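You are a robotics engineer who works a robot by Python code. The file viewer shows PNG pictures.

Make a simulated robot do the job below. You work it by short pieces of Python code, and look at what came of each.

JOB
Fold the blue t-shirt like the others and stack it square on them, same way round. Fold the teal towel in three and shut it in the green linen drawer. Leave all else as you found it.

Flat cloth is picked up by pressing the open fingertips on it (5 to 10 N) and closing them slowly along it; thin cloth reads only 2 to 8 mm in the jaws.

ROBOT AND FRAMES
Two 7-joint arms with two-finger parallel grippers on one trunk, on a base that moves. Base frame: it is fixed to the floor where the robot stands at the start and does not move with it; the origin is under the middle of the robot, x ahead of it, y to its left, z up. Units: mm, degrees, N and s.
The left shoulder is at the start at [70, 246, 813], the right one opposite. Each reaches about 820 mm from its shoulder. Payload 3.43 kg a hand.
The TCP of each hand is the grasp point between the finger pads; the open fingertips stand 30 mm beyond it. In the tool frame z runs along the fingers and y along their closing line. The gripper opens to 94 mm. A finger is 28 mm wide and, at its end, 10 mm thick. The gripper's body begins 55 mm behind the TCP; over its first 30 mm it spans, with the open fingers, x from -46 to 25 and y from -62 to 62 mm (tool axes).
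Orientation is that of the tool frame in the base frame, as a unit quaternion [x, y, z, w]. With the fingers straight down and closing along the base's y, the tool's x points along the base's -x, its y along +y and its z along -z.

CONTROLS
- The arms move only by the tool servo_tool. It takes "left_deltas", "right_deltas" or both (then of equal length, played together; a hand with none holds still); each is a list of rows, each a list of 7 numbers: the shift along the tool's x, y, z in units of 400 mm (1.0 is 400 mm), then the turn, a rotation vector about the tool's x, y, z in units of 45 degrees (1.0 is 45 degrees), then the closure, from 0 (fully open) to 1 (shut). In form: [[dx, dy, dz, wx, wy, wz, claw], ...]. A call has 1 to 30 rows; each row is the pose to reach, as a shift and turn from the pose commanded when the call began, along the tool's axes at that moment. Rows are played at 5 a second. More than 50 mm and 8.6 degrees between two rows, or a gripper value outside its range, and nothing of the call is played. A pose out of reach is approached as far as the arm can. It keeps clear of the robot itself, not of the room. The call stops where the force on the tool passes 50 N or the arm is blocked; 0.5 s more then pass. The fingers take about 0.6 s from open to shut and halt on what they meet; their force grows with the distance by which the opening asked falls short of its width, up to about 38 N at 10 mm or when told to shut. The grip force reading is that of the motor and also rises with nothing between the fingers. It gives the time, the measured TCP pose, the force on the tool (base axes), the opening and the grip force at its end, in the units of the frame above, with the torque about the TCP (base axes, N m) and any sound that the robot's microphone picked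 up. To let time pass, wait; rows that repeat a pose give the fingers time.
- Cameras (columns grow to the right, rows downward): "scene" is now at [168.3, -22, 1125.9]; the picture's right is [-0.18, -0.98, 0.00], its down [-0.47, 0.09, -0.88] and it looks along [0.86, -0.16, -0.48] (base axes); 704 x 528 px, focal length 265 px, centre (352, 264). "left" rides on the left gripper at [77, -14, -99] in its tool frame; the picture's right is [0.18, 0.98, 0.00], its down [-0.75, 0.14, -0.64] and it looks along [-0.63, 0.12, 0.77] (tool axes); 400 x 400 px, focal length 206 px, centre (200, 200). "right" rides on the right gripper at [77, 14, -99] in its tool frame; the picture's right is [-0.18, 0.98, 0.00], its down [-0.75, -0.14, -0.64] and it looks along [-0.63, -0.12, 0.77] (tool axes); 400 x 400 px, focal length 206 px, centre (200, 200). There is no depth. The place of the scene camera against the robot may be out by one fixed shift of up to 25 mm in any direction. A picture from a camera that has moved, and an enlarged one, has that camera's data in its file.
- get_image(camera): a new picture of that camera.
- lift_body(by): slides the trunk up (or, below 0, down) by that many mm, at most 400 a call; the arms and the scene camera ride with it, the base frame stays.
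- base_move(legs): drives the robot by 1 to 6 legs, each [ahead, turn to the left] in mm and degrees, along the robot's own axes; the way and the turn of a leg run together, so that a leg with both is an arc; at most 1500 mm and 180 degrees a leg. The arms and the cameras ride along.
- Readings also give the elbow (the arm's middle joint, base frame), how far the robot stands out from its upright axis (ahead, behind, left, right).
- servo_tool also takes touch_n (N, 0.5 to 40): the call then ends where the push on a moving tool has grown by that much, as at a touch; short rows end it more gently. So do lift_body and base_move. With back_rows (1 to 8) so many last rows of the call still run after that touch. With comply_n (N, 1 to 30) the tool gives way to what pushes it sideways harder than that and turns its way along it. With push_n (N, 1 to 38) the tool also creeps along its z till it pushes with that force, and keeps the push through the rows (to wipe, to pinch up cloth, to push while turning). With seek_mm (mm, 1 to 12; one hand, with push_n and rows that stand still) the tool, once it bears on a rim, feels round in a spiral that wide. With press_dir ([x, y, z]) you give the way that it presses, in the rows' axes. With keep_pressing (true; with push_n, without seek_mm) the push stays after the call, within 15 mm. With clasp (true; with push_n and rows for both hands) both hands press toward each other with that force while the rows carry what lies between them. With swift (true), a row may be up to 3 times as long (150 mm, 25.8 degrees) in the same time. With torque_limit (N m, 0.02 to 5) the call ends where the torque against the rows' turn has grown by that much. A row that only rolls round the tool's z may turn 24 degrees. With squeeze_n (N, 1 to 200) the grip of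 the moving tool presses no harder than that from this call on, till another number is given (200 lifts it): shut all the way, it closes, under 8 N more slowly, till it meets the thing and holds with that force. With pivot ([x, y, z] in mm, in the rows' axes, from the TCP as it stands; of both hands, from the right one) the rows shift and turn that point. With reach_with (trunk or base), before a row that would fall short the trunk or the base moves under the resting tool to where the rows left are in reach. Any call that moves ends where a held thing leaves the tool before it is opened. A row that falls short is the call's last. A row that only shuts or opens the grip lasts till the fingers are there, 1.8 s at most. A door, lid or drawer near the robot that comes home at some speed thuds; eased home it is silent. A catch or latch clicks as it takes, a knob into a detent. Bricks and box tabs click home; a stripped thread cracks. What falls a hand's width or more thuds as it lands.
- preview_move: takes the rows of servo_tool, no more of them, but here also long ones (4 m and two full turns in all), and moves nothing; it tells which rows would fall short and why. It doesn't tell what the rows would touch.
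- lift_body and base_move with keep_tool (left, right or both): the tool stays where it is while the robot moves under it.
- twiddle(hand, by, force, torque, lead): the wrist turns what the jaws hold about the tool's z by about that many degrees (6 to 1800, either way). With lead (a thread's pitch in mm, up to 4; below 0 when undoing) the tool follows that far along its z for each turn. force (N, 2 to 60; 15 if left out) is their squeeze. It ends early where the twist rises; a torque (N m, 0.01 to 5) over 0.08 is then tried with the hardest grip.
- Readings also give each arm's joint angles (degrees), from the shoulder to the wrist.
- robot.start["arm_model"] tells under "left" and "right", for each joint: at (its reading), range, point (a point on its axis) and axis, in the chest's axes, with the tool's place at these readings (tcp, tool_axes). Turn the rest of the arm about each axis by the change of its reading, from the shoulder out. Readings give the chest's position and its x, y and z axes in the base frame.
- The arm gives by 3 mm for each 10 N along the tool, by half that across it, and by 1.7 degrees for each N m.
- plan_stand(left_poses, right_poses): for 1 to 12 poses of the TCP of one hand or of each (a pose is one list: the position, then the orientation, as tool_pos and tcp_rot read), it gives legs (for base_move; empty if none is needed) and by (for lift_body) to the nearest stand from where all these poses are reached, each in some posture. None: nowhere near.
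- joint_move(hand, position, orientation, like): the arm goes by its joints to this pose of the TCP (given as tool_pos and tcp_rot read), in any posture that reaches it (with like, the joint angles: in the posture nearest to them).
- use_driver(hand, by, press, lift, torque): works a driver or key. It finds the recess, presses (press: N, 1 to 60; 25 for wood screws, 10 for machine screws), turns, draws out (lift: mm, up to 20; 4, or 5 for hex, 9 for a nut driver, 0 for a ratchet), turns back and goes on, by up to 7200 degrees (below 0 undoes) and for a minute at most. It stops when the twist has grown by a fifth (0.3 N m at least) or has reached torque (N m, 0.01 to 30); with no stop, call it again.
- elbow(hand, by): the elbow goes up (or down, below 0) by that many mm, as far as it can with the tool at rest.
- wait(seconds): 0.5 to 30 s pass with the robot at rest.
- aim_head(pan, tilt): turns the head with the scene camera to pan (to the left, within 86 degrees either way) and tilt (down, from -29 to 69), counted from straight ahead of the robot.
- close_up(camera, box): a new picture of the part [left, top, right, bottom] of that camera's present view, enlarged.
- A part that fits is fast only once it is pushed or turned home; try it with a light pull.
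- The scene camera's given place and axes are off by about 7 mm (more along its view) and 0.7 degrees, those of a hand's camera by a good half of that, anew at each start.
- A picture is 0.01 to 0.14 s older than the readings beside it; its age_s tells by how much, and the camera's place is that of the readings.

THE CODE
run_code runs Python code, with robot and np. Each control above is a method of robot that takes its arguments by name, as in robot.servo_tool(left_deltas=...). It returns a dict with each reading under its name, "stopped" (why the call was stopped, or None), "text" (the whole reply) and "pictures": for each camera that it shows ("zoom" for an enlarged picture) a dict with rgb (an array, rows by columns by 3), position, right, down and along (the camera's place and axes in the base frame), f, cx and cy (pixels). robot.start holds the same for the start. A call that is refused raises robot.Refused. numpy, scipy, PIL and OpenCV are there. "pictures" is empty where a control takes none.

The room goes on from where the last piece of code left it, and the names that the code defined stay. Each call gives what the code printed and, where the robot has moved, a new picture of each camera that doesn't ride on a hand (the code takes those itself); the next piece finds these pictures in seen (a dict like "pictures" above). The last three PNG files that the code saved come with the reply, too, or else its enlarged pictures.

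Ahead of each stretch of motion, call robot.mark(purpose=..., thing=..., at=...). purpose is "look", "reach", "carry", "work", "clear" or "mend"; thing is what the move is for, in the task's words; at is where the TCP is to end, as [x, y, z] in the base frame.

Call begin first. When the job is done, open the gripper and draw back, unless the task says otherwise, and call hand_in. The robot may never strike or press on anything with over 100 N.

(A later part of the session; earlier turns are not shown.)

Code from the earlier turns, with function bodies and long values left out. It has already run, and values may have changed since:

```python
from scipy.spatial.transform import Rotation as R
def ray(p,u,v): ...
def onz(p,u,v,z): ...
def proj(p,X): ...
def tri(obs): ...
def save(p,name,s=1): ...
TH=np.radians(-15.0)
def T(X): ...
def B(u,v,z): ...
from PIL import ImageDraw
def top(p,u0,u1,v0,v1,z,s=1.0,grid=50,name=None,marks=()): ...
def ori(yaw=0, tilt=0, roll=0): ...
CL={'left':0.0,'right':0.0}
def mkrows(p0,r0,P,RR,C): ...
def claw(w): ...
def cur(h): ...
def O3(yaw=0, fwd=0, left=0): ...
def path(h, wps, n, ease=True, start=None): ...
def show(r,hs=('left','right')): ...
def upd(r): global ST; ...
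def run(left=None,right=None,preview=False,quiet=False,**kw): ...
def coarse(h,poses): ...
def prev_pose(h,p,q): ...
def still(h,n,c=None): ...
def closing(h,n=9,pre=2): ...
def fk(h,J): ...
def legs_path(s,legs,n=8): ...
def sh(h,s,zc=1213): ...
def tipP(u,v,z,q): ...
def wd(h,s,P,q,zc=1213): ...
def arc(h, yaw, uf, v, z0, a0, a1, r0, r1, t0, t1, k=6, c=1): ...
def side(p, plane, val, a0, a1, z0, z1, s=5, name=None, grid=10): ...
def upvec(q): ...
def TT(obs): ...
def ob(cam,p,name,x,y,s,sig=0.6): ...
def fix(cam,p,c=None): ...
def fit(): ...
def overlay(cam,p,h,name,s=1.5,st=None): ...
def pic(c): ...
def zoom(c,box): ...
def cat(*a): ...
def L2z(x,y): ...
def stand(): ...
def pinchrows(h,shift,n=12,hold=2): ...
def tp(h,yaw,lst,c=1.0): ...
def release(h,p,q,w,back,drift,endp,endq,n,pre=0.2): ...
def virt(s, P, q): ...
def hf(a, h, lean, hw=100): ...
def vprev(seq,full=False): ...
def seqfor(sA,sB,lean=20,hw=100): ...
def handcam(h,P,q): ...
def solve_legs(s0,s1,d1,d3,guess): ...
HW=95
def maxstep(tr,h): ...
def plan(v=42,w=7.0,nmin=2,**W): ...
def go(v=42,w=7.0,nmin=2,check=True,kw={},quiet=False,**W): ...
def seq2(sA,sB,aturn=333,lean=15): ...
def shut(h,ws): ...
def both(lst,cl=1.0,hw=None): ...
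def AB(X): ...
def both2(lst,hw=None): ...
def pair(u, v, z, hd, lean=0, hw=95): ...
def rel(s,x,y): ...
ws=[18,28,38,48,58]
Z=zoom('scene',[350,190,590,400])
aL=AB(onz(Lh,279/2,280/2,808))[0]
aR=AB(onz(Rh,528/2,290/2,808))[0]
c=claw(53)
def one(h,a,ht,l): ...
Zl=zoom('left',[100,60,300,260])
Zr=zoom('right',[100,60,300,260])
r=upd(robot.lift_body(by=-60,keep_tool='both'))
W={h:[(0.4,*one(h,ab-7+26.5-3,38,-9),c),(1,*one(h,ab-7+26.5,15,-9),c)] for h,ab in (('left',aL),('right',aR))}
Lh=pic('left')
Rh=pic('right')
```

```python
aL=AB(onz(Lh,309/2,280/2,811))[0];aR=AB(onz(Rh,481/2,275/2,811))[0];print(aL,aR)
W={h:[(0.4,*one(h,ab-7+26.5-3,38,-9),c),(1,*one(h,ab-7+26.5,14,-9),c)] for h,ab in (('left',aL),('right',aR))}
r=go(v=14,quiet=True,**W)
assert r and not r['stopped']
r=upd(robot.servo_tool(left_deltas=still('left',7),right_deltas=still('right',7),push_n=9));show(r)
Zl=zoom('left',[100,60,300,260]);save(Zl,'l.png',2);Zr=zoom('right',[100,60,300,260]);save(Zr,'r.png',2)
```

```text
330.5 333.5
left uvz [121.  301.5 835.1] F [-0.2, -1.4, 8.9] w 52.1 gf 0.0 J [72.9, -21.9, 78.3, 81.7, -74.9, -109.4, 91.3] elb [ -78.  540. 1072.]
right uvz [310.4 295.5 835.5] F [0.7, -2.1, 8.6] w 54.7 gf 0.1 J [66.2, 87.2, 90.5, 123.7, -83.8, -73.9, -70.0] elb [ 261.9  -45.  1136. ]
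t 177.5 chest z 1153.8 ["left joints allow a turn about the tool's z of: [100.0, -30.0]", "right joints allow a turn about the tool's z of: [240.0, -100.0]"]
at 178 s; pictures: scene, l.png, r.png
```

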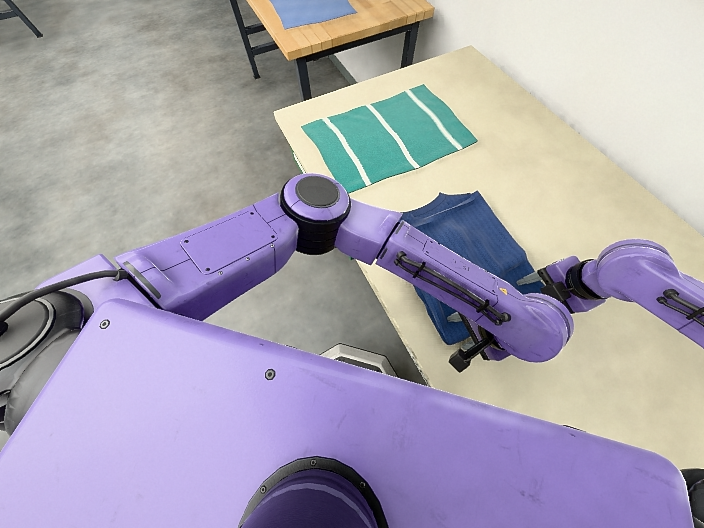

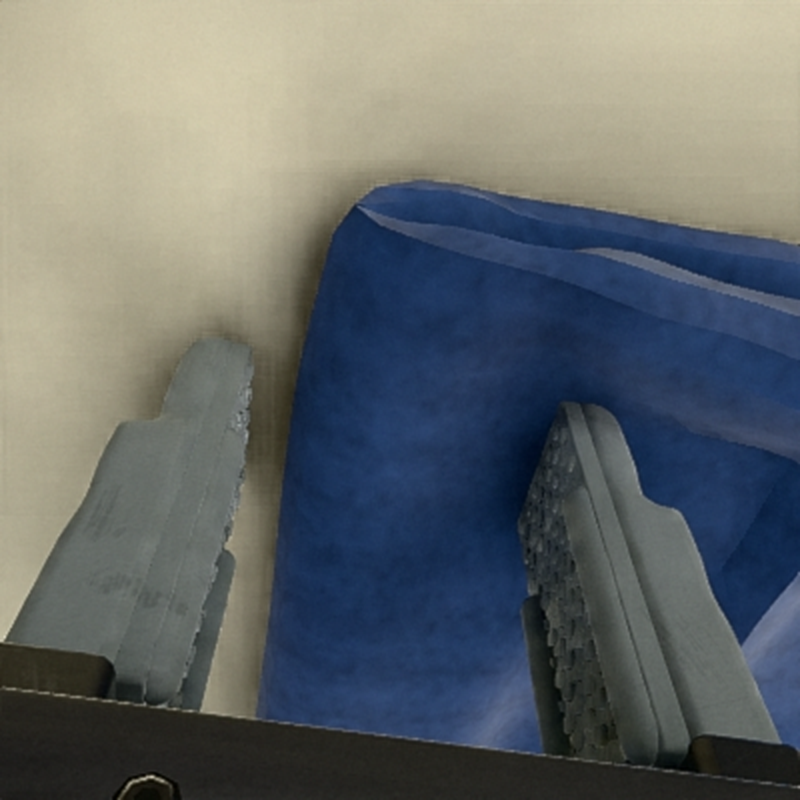

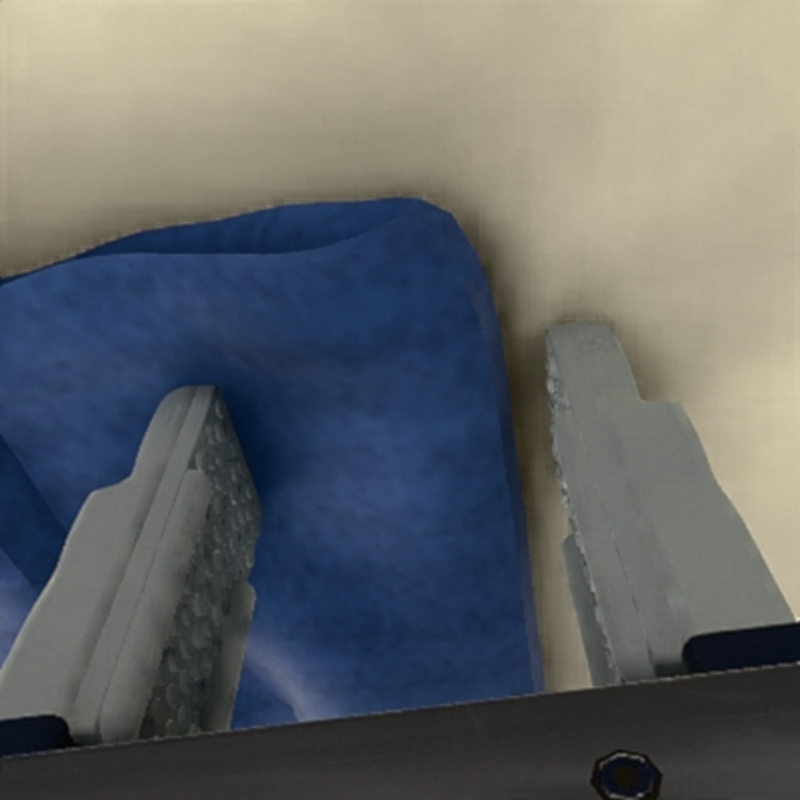

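```python
ws=[46,39,32,25,0]
r=upd(robot.servo_tool(left_deltas=shut('left',ws),right_deltas=shut('right',ws),push_n=9));CL['left']=CL['right']=1.0;show(r)
Zl=zoom('left',[100,60,300,260]);save(Zl,'l.png',2);Zr=zoom('right',[100,60,300,260]);save(Zr,'r.png',2)
```

```text
left uvz [120.6 301.8 836.7] F [1.6, -0.6, 10.3] w 7.2 gf 33.9 J [73.7, -22.4, 77.8, 81.6, -74.4, -109.6, 91.9] elb [ -76.6  538.3 1076. ]
right uvz [309.1 297.1 836.6] F [-0.6, 0.5, 11.0] w 9.1 gf 37.6 J [66.4, 87.4, 90.3, 123.9, -83.8, -73.1, -70.7] elb [ 262.2  -45.9 1137. ]
t 185.5 chest z 1153.7 ["left joints allow a turn about the tool's z of: [110.0, -30.0]", "right joints allow a turn about the tool's z of: [240.0, -100.0]"]
at 186 s; pictures: scene, l.png, r.png
```

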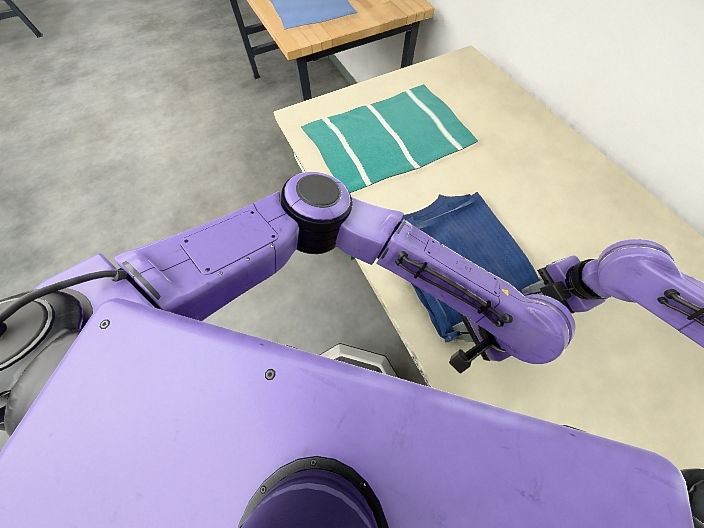

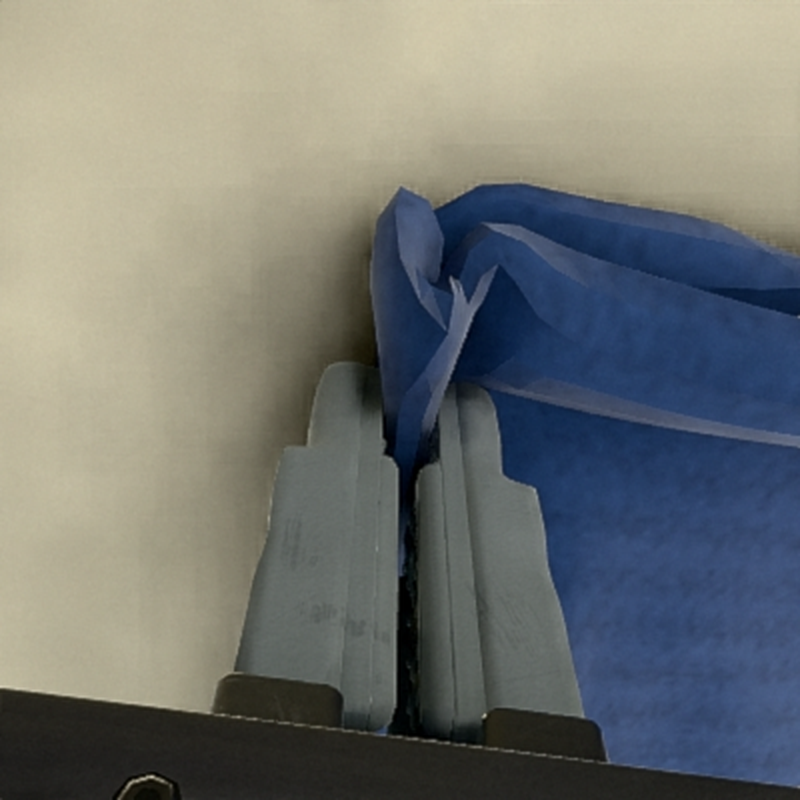

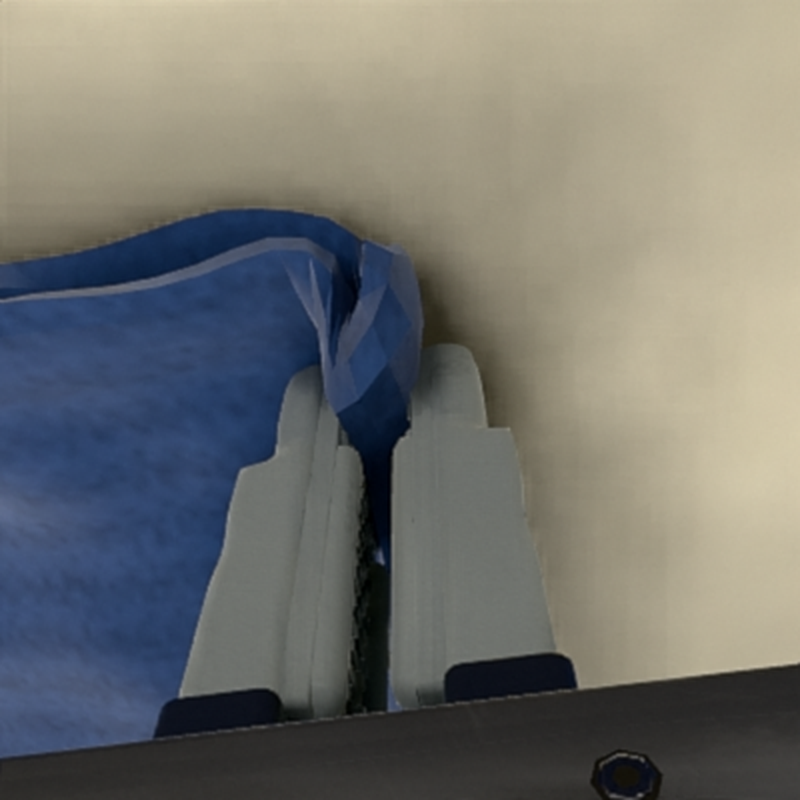

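```python
s0=stand()
W=both([(0.06,356,35,-8),(0.22,385,125,-3),(0.42,430,235,0),(0.6,470,335,0)])
for s_,(x,y,z,hd) in ((0.78,(400,-115,1195,72)),(1,(345,0,1222,s0[2]))):
    A,B2=pair(*rel(s0,x,y),z,hd);W['left'].append((s_,*A,1.0));W['right'].append((s_,*B2,1.0))
robot.mark(purpose="carry",thing="folded blue t-shirt to the stack",at=list(pair(400,-321,880,0)[0][0]))
r=go(v=24,w=3.5,**W)
save(pic('left'),'l.png',2);save(pic('right'),'r.png',2)
```

```text
left uvz [ -44.4  554.  1246.6] F [0.6, -1.3, -0.5] w 6.5 gf 30.5 J [125.1, 36.4, 101.4, 106.0, 5.2, -143.0, 46.3] elb [-316.2  698.7 1303. ]
right uvz [  95.4  425.7 1246.1] F [0.4, 1.3, -0.7] w 8.7 gf 36.8 J [142.6, 36.3, 82.3, 106.1, 2.2, -126.5, 26.5] elb [ 236.6  134.6 1351. ]
t 192.9 chest z 1153.9 ["left joints allow a turn about the tool's z of: [240.0, -170.0]", "right joints allow a turn about the tool's z of: [170.0, -240.0]"]
at 194 s; pictures: scene, l.png, r.png
```

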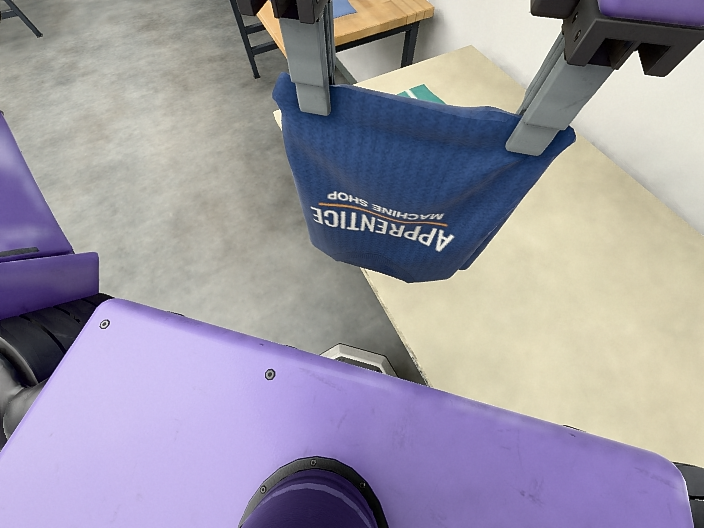

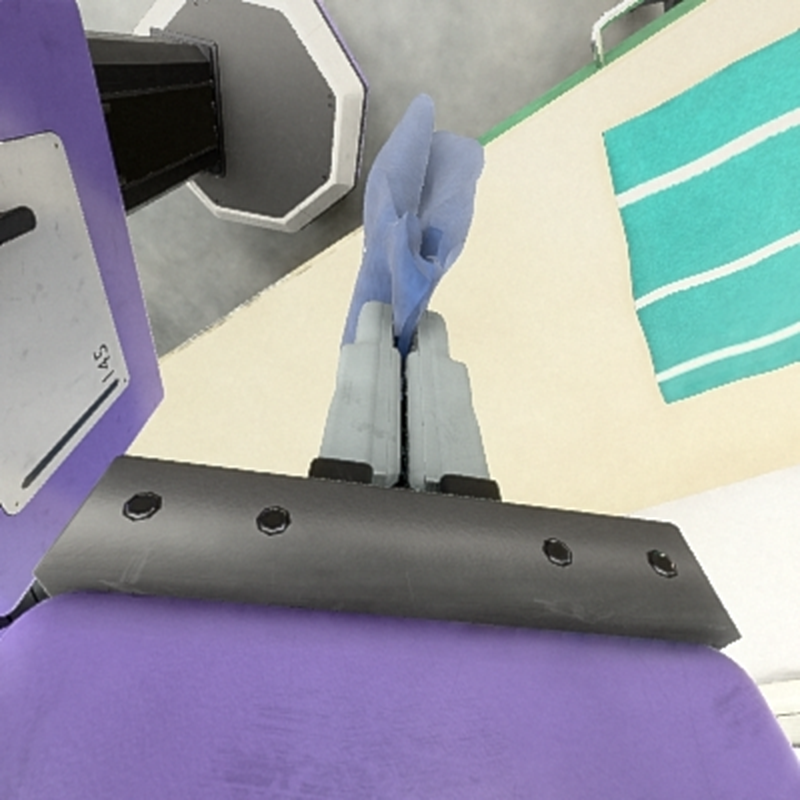

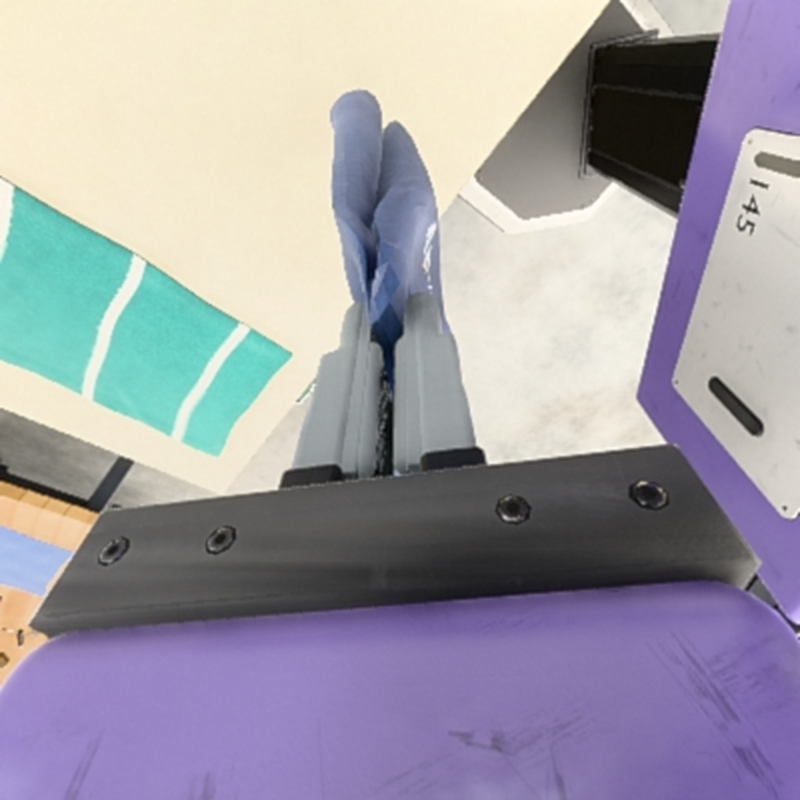

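```python
Za=zoom('scene',[280,150,520,330]);save(Za,'a.png',2)
Zl=zoom('left',[140,30,280,170]);save(Zl,'l.png',2);Zr=zoom('right',[120,30,260,170]);save(Zr,'r.png',2)
```

```text
at 194 s; pictures: a.png, l.png, r.png
```

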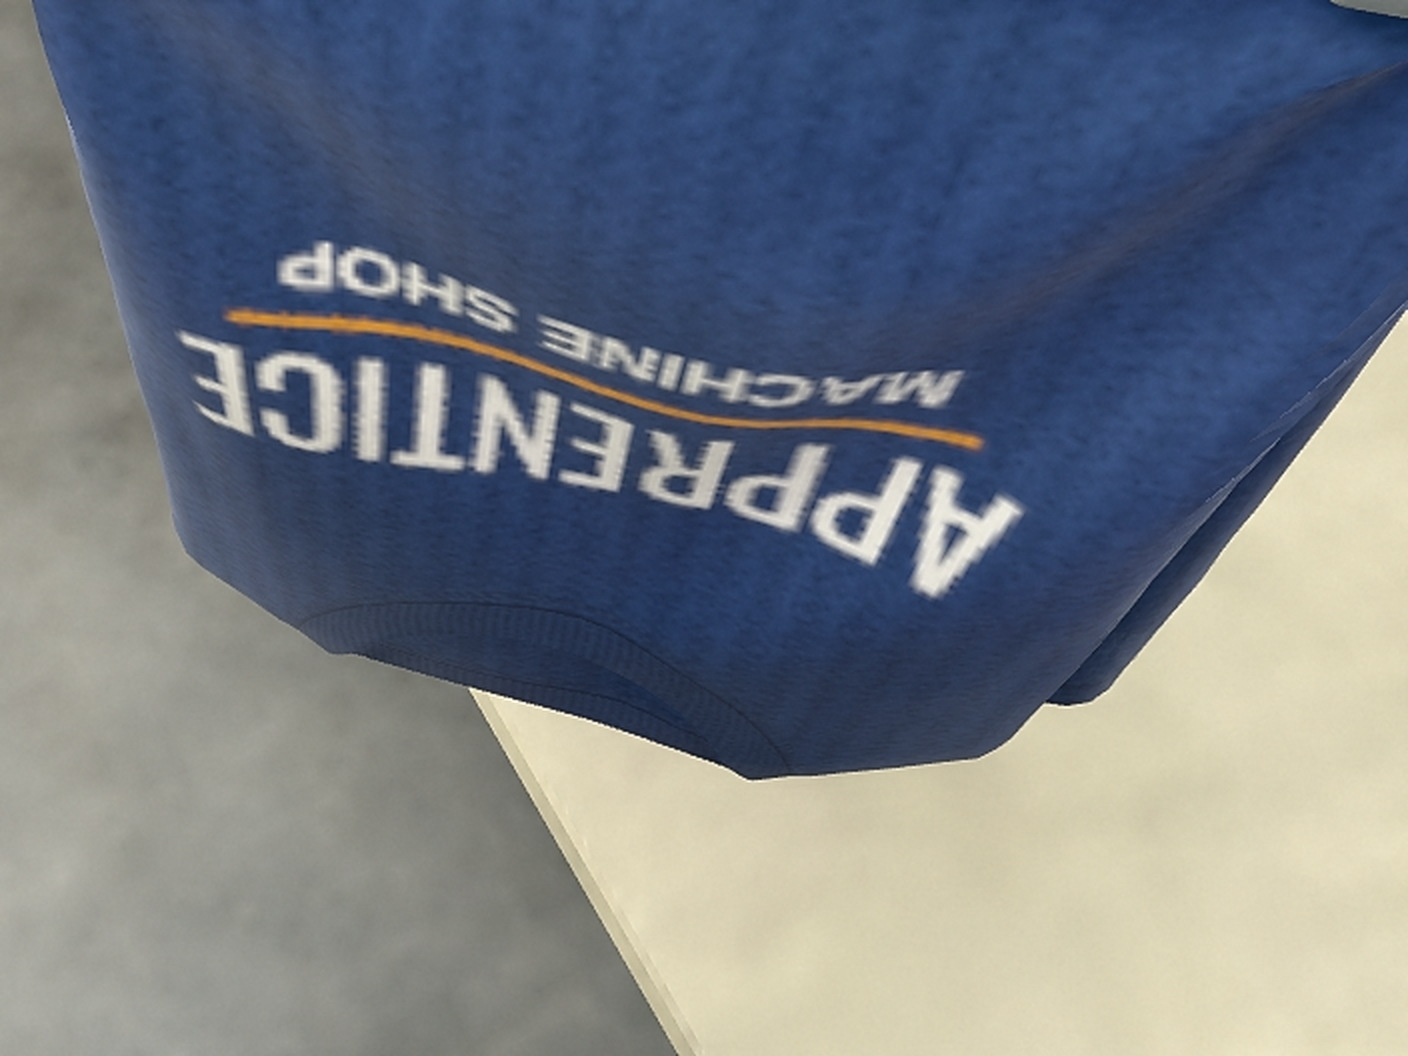

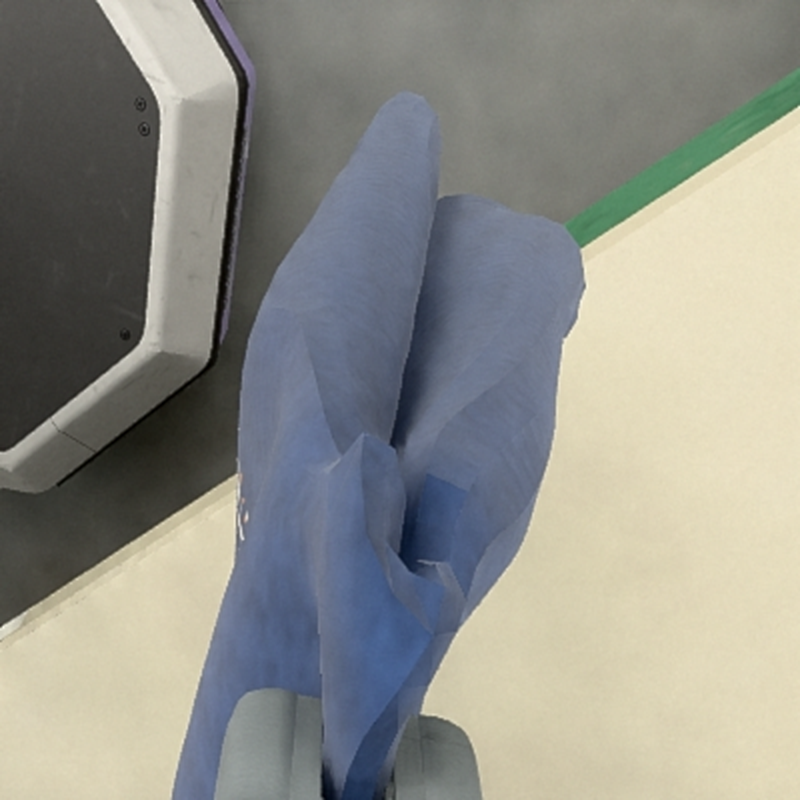

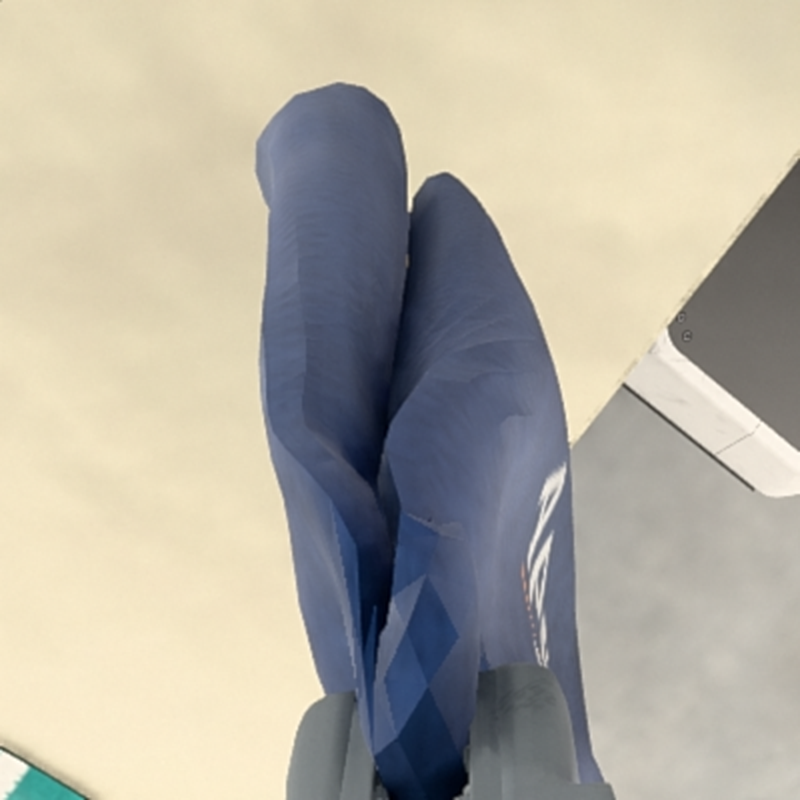

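```python
for z in (860,870,880,890,900):
    a=onz(Za,333/2,652/2,z);b=onz(Za,752/2,779/2,z);m=(a+b)/2;hm=(cur('left')[0]+cur('right')[0])/2
    print(z,np.linalg.norm(a-b).round(),'offset from hands',R.from_euler('z',-np.degrees(TH)-s0[2],degrees=True).apply(m-hm))
for sF in ((-180,-324,0),(-195,-324,0),(-165,-324,0)):
  seq=[(s0,*pair(*rel(s0,290,0),1222,s0[2])),(s0,*pair(*rel(s0,55-sF[0],0),1222,s0[2]))]
  for u,z,l in ((55,1170,0),(65,1125,0),(150,1095,0),(250,1005,5),(340,925,10),(410,880,18),(395,885,0),(460,880,0),(462,920,0)): seq.append((sF,*pair(u,-324,z,0,l)))
  print(sF,vprev(seq))
lg=solve_legs(stand(),(-180,-324,0),-120,-120,[40,-300,-88]);print(lg)
for s in legs_path(stand(),lg,3):
    a=np.radians(s[2]);print(s,'column corner u',round(s[0]-45*np.cos(a)+122*abs(np.sin(a))),'packet',np.round(rel(s,235,0)))
```

```text
860 160.0 offset from hands [   0.3   23.4 -386.3]
870 157.0 offset from hands [  -3.8   23.1 -376.3]
880 154.0 offset from hands [  -7.8   22.7 -366.3]
890 151.0 offset from hands [ -11.9   22.4 -356.3]
900 148.0 offset from hands [ -16.    22.  -346.3]
(-180, -324, 0) every row is in reach
(-195, -324, 0) every row is in reach
(-165, -324, 0) every row is in reach
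[[-120, np.float64(59.6)], [np.float64(-378.4), 0], [-120, np.float64(-107.3)]]
[-206.6  232.4   47.7] column corner u -147 packet [-49. 406.]
[-228.   198.6   67.6] column corner u -132 packet [-138.  416.]
[-236.6  159.6   87.5] column corner u -117 packet [-226.  394.]
[-231.5  119.9  107.3] column corner u -102 packet [-302.  344.]
[-193.9   -0.5  107.3] column corner u -64 packet [-264.  224.]
[-156.3 -120.9  107.3] column corner u -26 packet [-226.  103.]
[-118.7 -241.3  107.3] column corner u 11 packet [-189.  -17.]
[-119.  -281.3   71.6] column corner u -18 packet [-45. -58.]
[-142.7 -313.5   35.8] column corner u -108 packet [  48. -176.]
[-180.8 -325.8    0. ] column corner u -226 packet [  54. -326.]
at 194 s; pictures: scene
```

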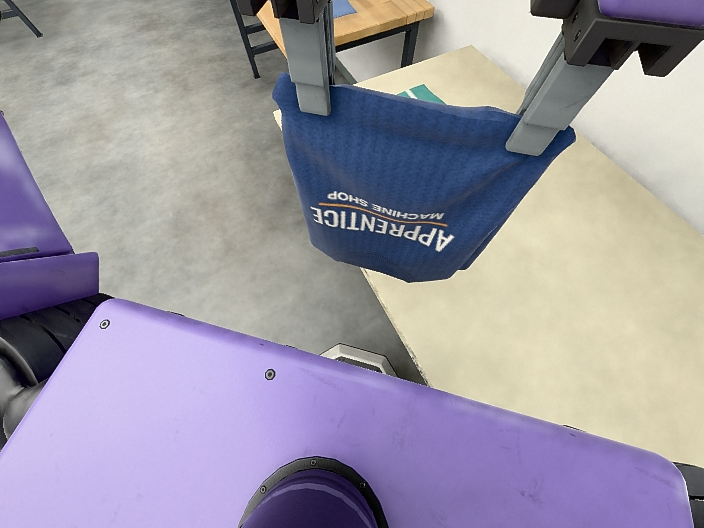

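```python
lg=solve_legs(stand(),(-182,-326,0),-40,0,[42,-500,-90]);print(lg)
cu=[round(s[0]-45*np.cos(np.radians(s[2]))+122*abs(np.sin(np.radians(s[2])))) for s in legs_path(stand(),lg,6)];print(max(cu))
assert max(cu)<-40
A,B2=pair(*rel(s0,240,0),1222,s0[2])
r=go(v=16,left=[(1,*A,1.0)],right=[(1,*B2,1.0)])
assert r and not r['stopped']
r=upd(robot.base_move(legs=[[float(a),float(b)] for a,b in lg]));show(r);print(stand())
save(pic('left'),'l.png',2);save(pic('right'),'r.png',2)
```

```text
[[-40, np.float64(46.4)], [np.float64(-523.0), 0], [0, np.float64(-94.1)]]
-57
left uvz [-118.4  474.1 1252. ] F [1.6, -1.4, -1.1] w 6.5 gf 31.1 J [134.1, 40.5, 105.4, 120.0, 13.7, -134.4, 52.5] elb [-353.8  684.5 1326. ]
right uvz [  22.5  346.  1252.7] F [0.3, 0.6, -0.7] w 8.7 gf 36.6 J [152.1, 41.1, 87.6, 119.5, 13.1, -123.5, 35.6] elb [ 221.8   89.2 1364. ]
t 196.2 chest z 1154.5 ["left joints allow a turn about the tool's z of: [260.0, -150.0]", "right joints allow a turn about the tool's z of: [150.0, -260.0]"]
left uvz [  59.8 -228.2 1252.6] F [0.3, -2.4, -1.7] w 6.5 gf 31.1 J [134.5, 40.5, 105.2, 120.0, 13.5, -134.4, 52.5] elb [  58.9   87.  1327. ]
right uvz [  57.1 -418.5 1252.2] F [0.6, 0.6, -1.2] w 8.4 gf 36.0 J [152.1, 41.2, 87.5, 119.6, 13.0, -123.1, 35.5] elb [  -3.5 -739.3 1364. ]
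t 205.8 chest z 1154.5 []
[-180.3 -322.6   -0.6]
at 206 s; pictures: scene, l.png, r.png
```

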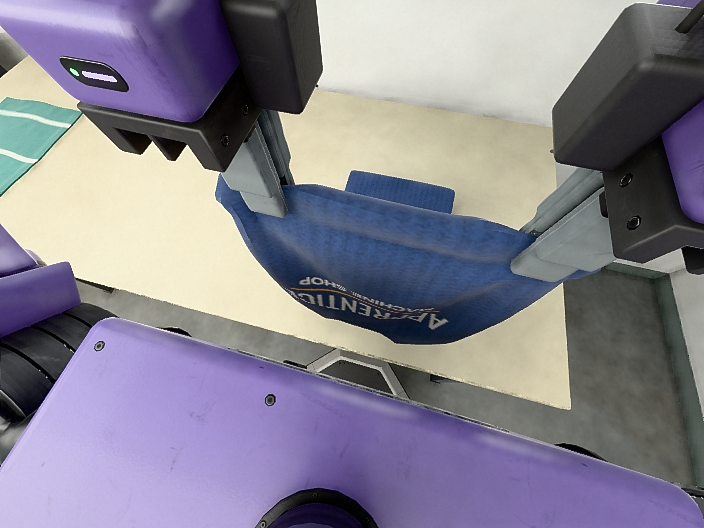

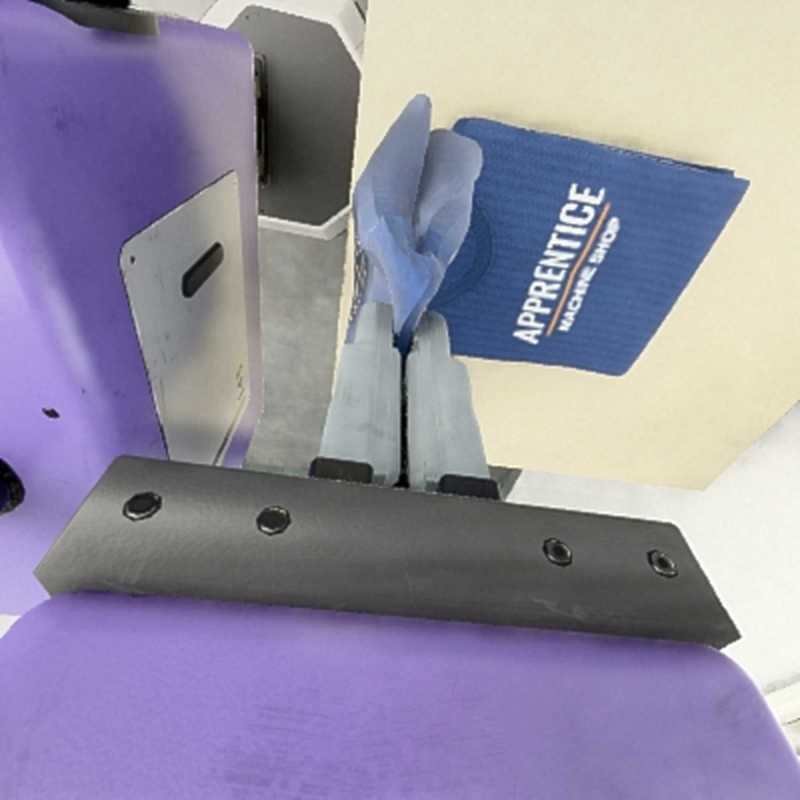

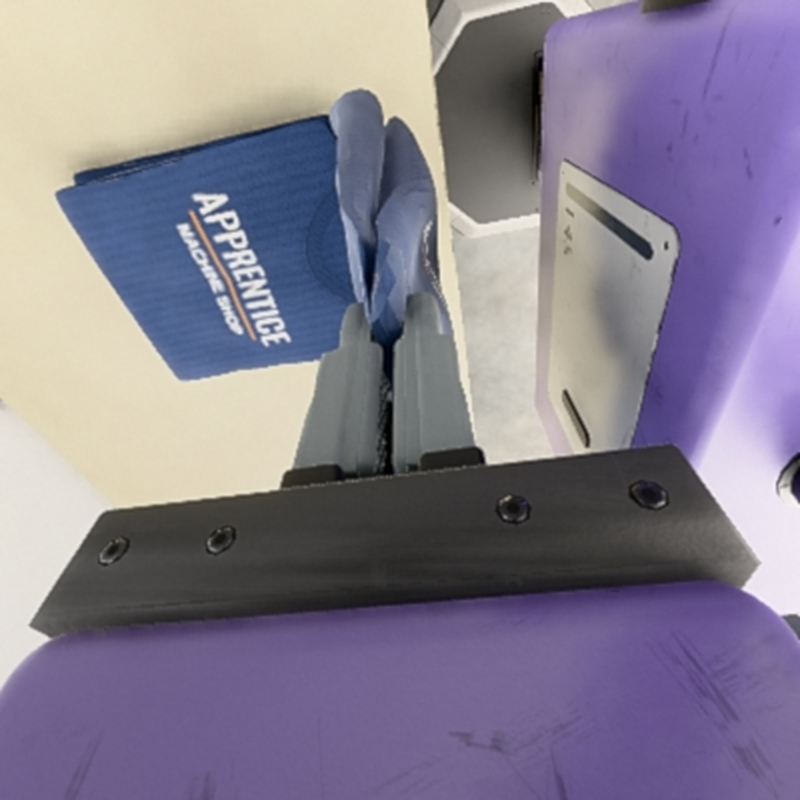

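```python
Lh=pic('left');Rh=pic('right')
print('far left',TT([(Lh,750/2,181/2),(Rh,180/2,380/2)]),'far right',TT([(Lh,622/2,376/2),(Rh,55/2,191/2)]))
print(T(onz(Lh,750/2,181/2,852)),T(onz(Rh,55/2,191/2,852)))
print('A',TT([(Lh,512/2,340/2),(Rh,222/2,193/2)]))
VS=-324
def lay(lst,cl=1.0,v=None):
    WL=[];WR=[]
    for x in lst:
        s,u,z,l=x[:4];A,B2=pair(u,VS if v is None else v,z,0,l);k=x[4] if len(x)>4 else cl
        WL.append((s,*A,k));WR.append((s,*B2,k))
    return dict(left=WL,right=WR)
W=lay([(0.08,44,1185,0),(0.18,46,1138,0),(0.26,85,1114,0),(0.38,150,1088,0),(0.6,250,1000,3),(0.8,330,928,8),(1,385,890,14)])
go(v=18,check='only',**W)
```

```text
far left (array([ 446.8, -186.1,  844.5]), [0.3, 0.3]) far right (array([ 441.3, -456.9,  848.5]), [1.0, 1.0])
[ 441.2 -185.6  852. ] [ 437.2 -457.1  852. ]
A (array([ 252.5, -420.2,  859.8]), [0.8, 0.8])
ok 31
at 206 s; pictures: scene
```

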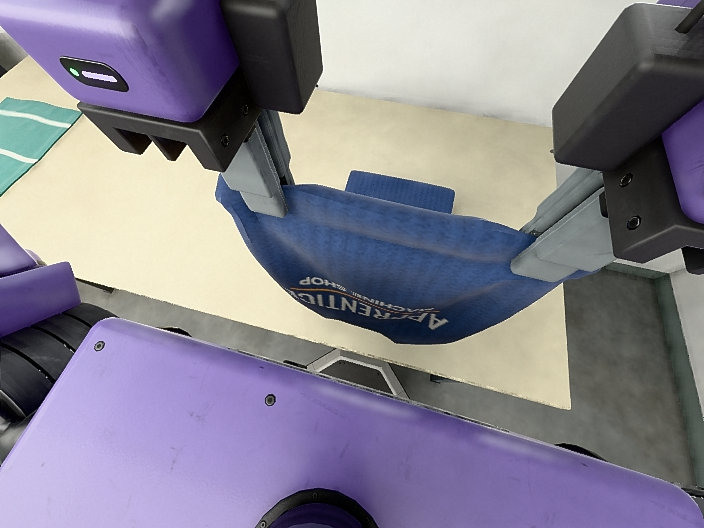

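```python
robot.mark(purpose="carry",thing="folded blue t-shirt onto the stack",at=list(W['left'][-1][1]))
r=go(v=19,**W)
Lh=pic('left');Rh=pic('right');save(Lh,'l.png',2);save(Rh,'r.png',2)
Z=zoom('scene',[260,140,540,350]);save(Z,'a.png',2)
```

```text
left uvz [ 391.7 -229.7  919. ] F [-0.1, -0.9, 0.0] w 6.5 gf 31.2 J [79.7, 17.4, 98.9, 60.9, -47.8, -125.0, -1.8] elb [ 174.   -21.9 1108. ]
right uvz [ 391.6 -418.3  919.5] F [-0.6, -0.1, 0.2] w 8.4 gf 35.1 J [93.7, 14.5, 73.5, 58.9, -34.8, -108.1, -14.1] elb [ 174.1 -617.2 1164. ]
t 212.7 chest z 1154.1 ["left joints allow a turn about the tool's z of: [190.0, -230.0]", "right joints allow a turn about the tool's z of: [220.0, -190.0]"]
at 214 s; pictures: scene, l.png, r.png, a.png
```

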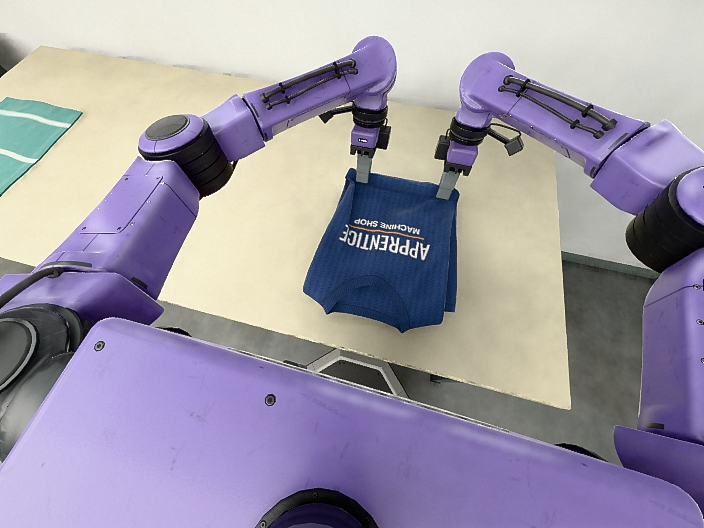

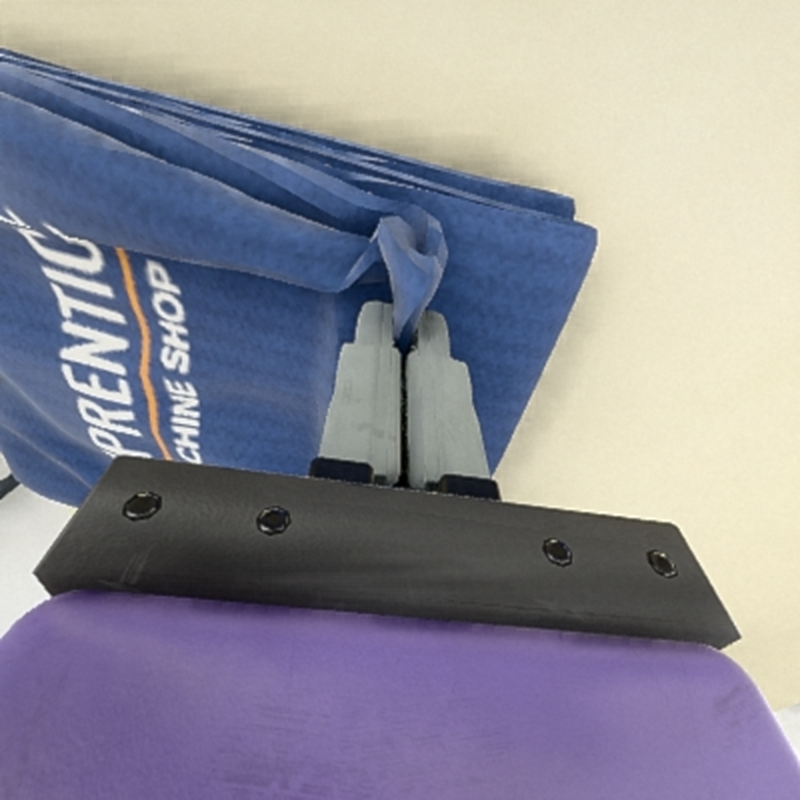

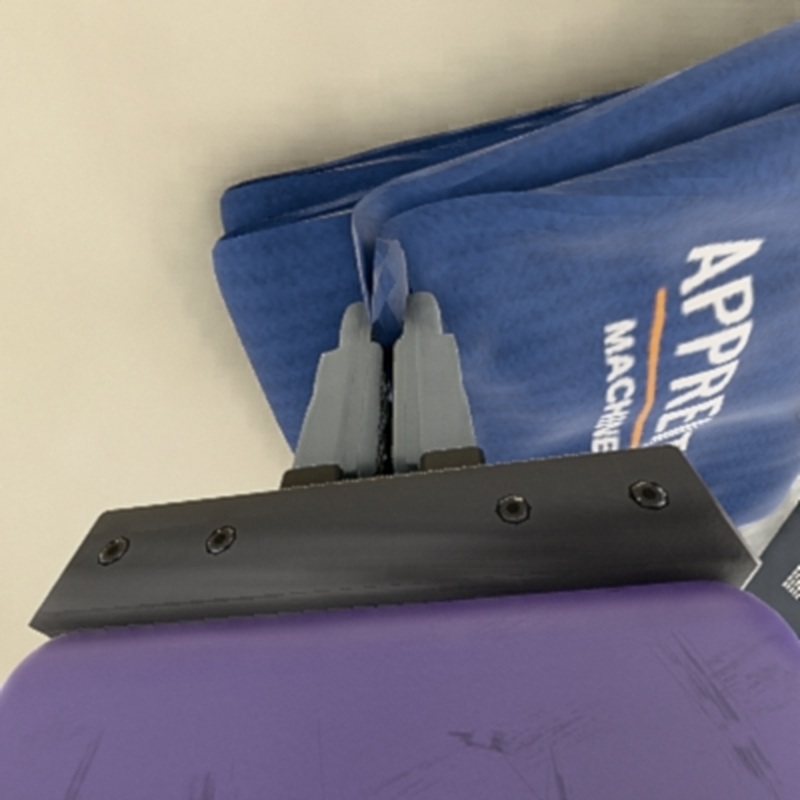

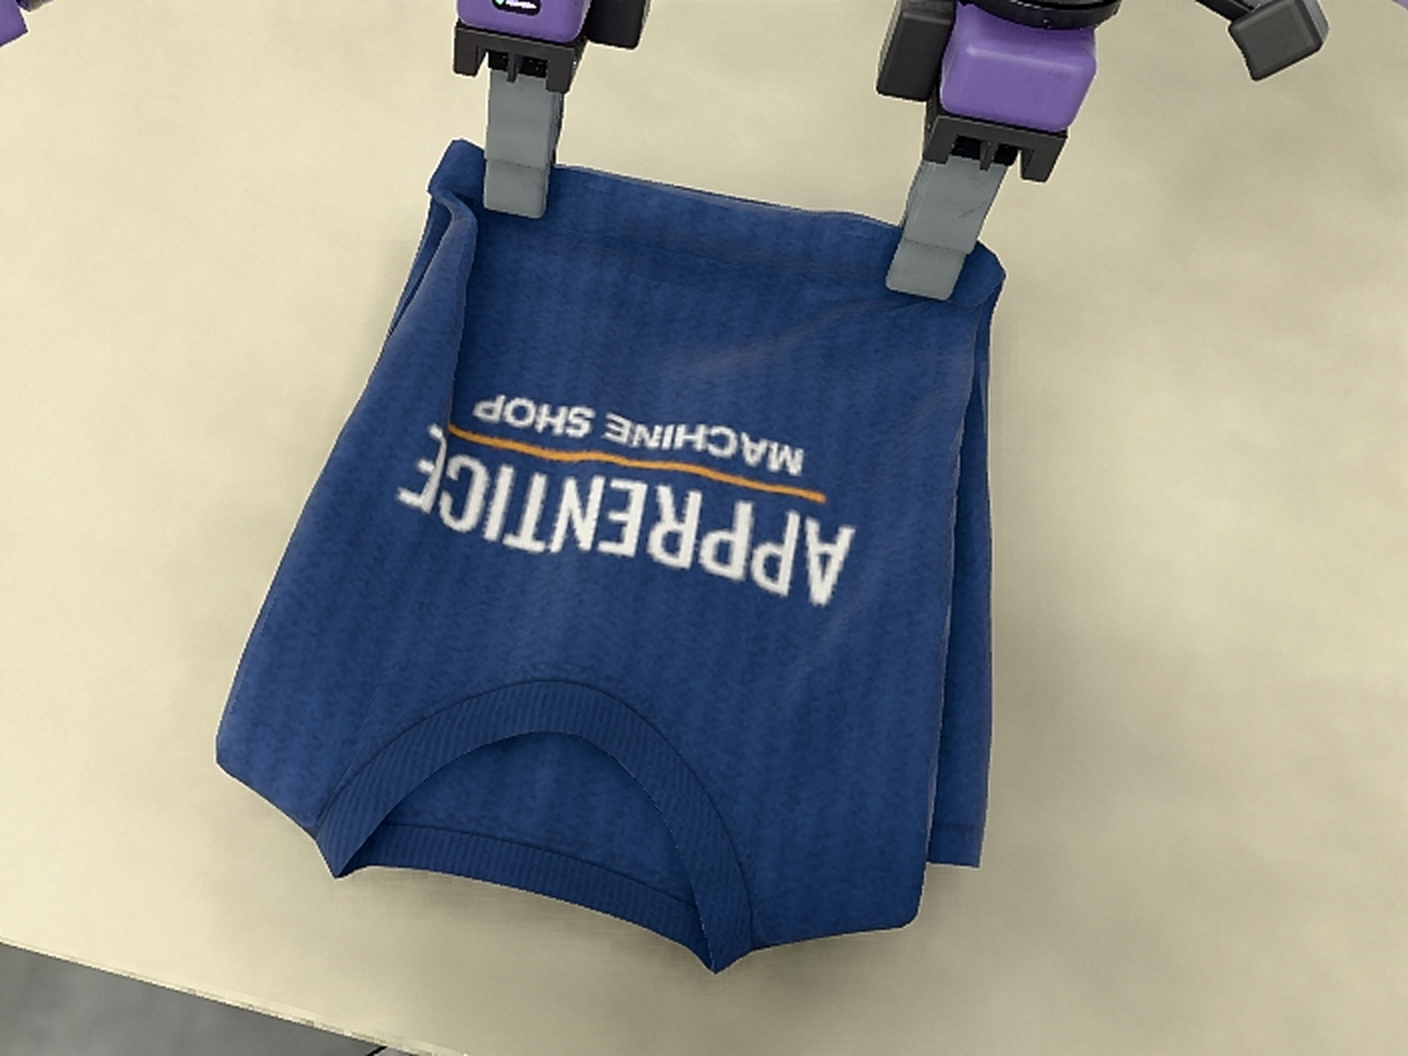

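```python
STK=[(443,-186),(443,-457),(125,-458),(88,-396),(88,-249),(123,-184),(443,-186)]
def topo(p,z,name,s=2.2):
    u0,u1,v0,v1=0,520,-560,-90
    im=top(p,u0,u1,v0,v1,z,s);d=ImageDraw.Draw(im)
    d.line([((v1-v)*s,(u1-u)*s) for u,v in STK],fill=(0,255,0));im.save(name)
topo(Z,868,'a.png')
topo(Lh,862,'l.png');topo(Rh,862,'r.png')
```

```text
at 214 s; pictures: a.png, l.png, r.png
```

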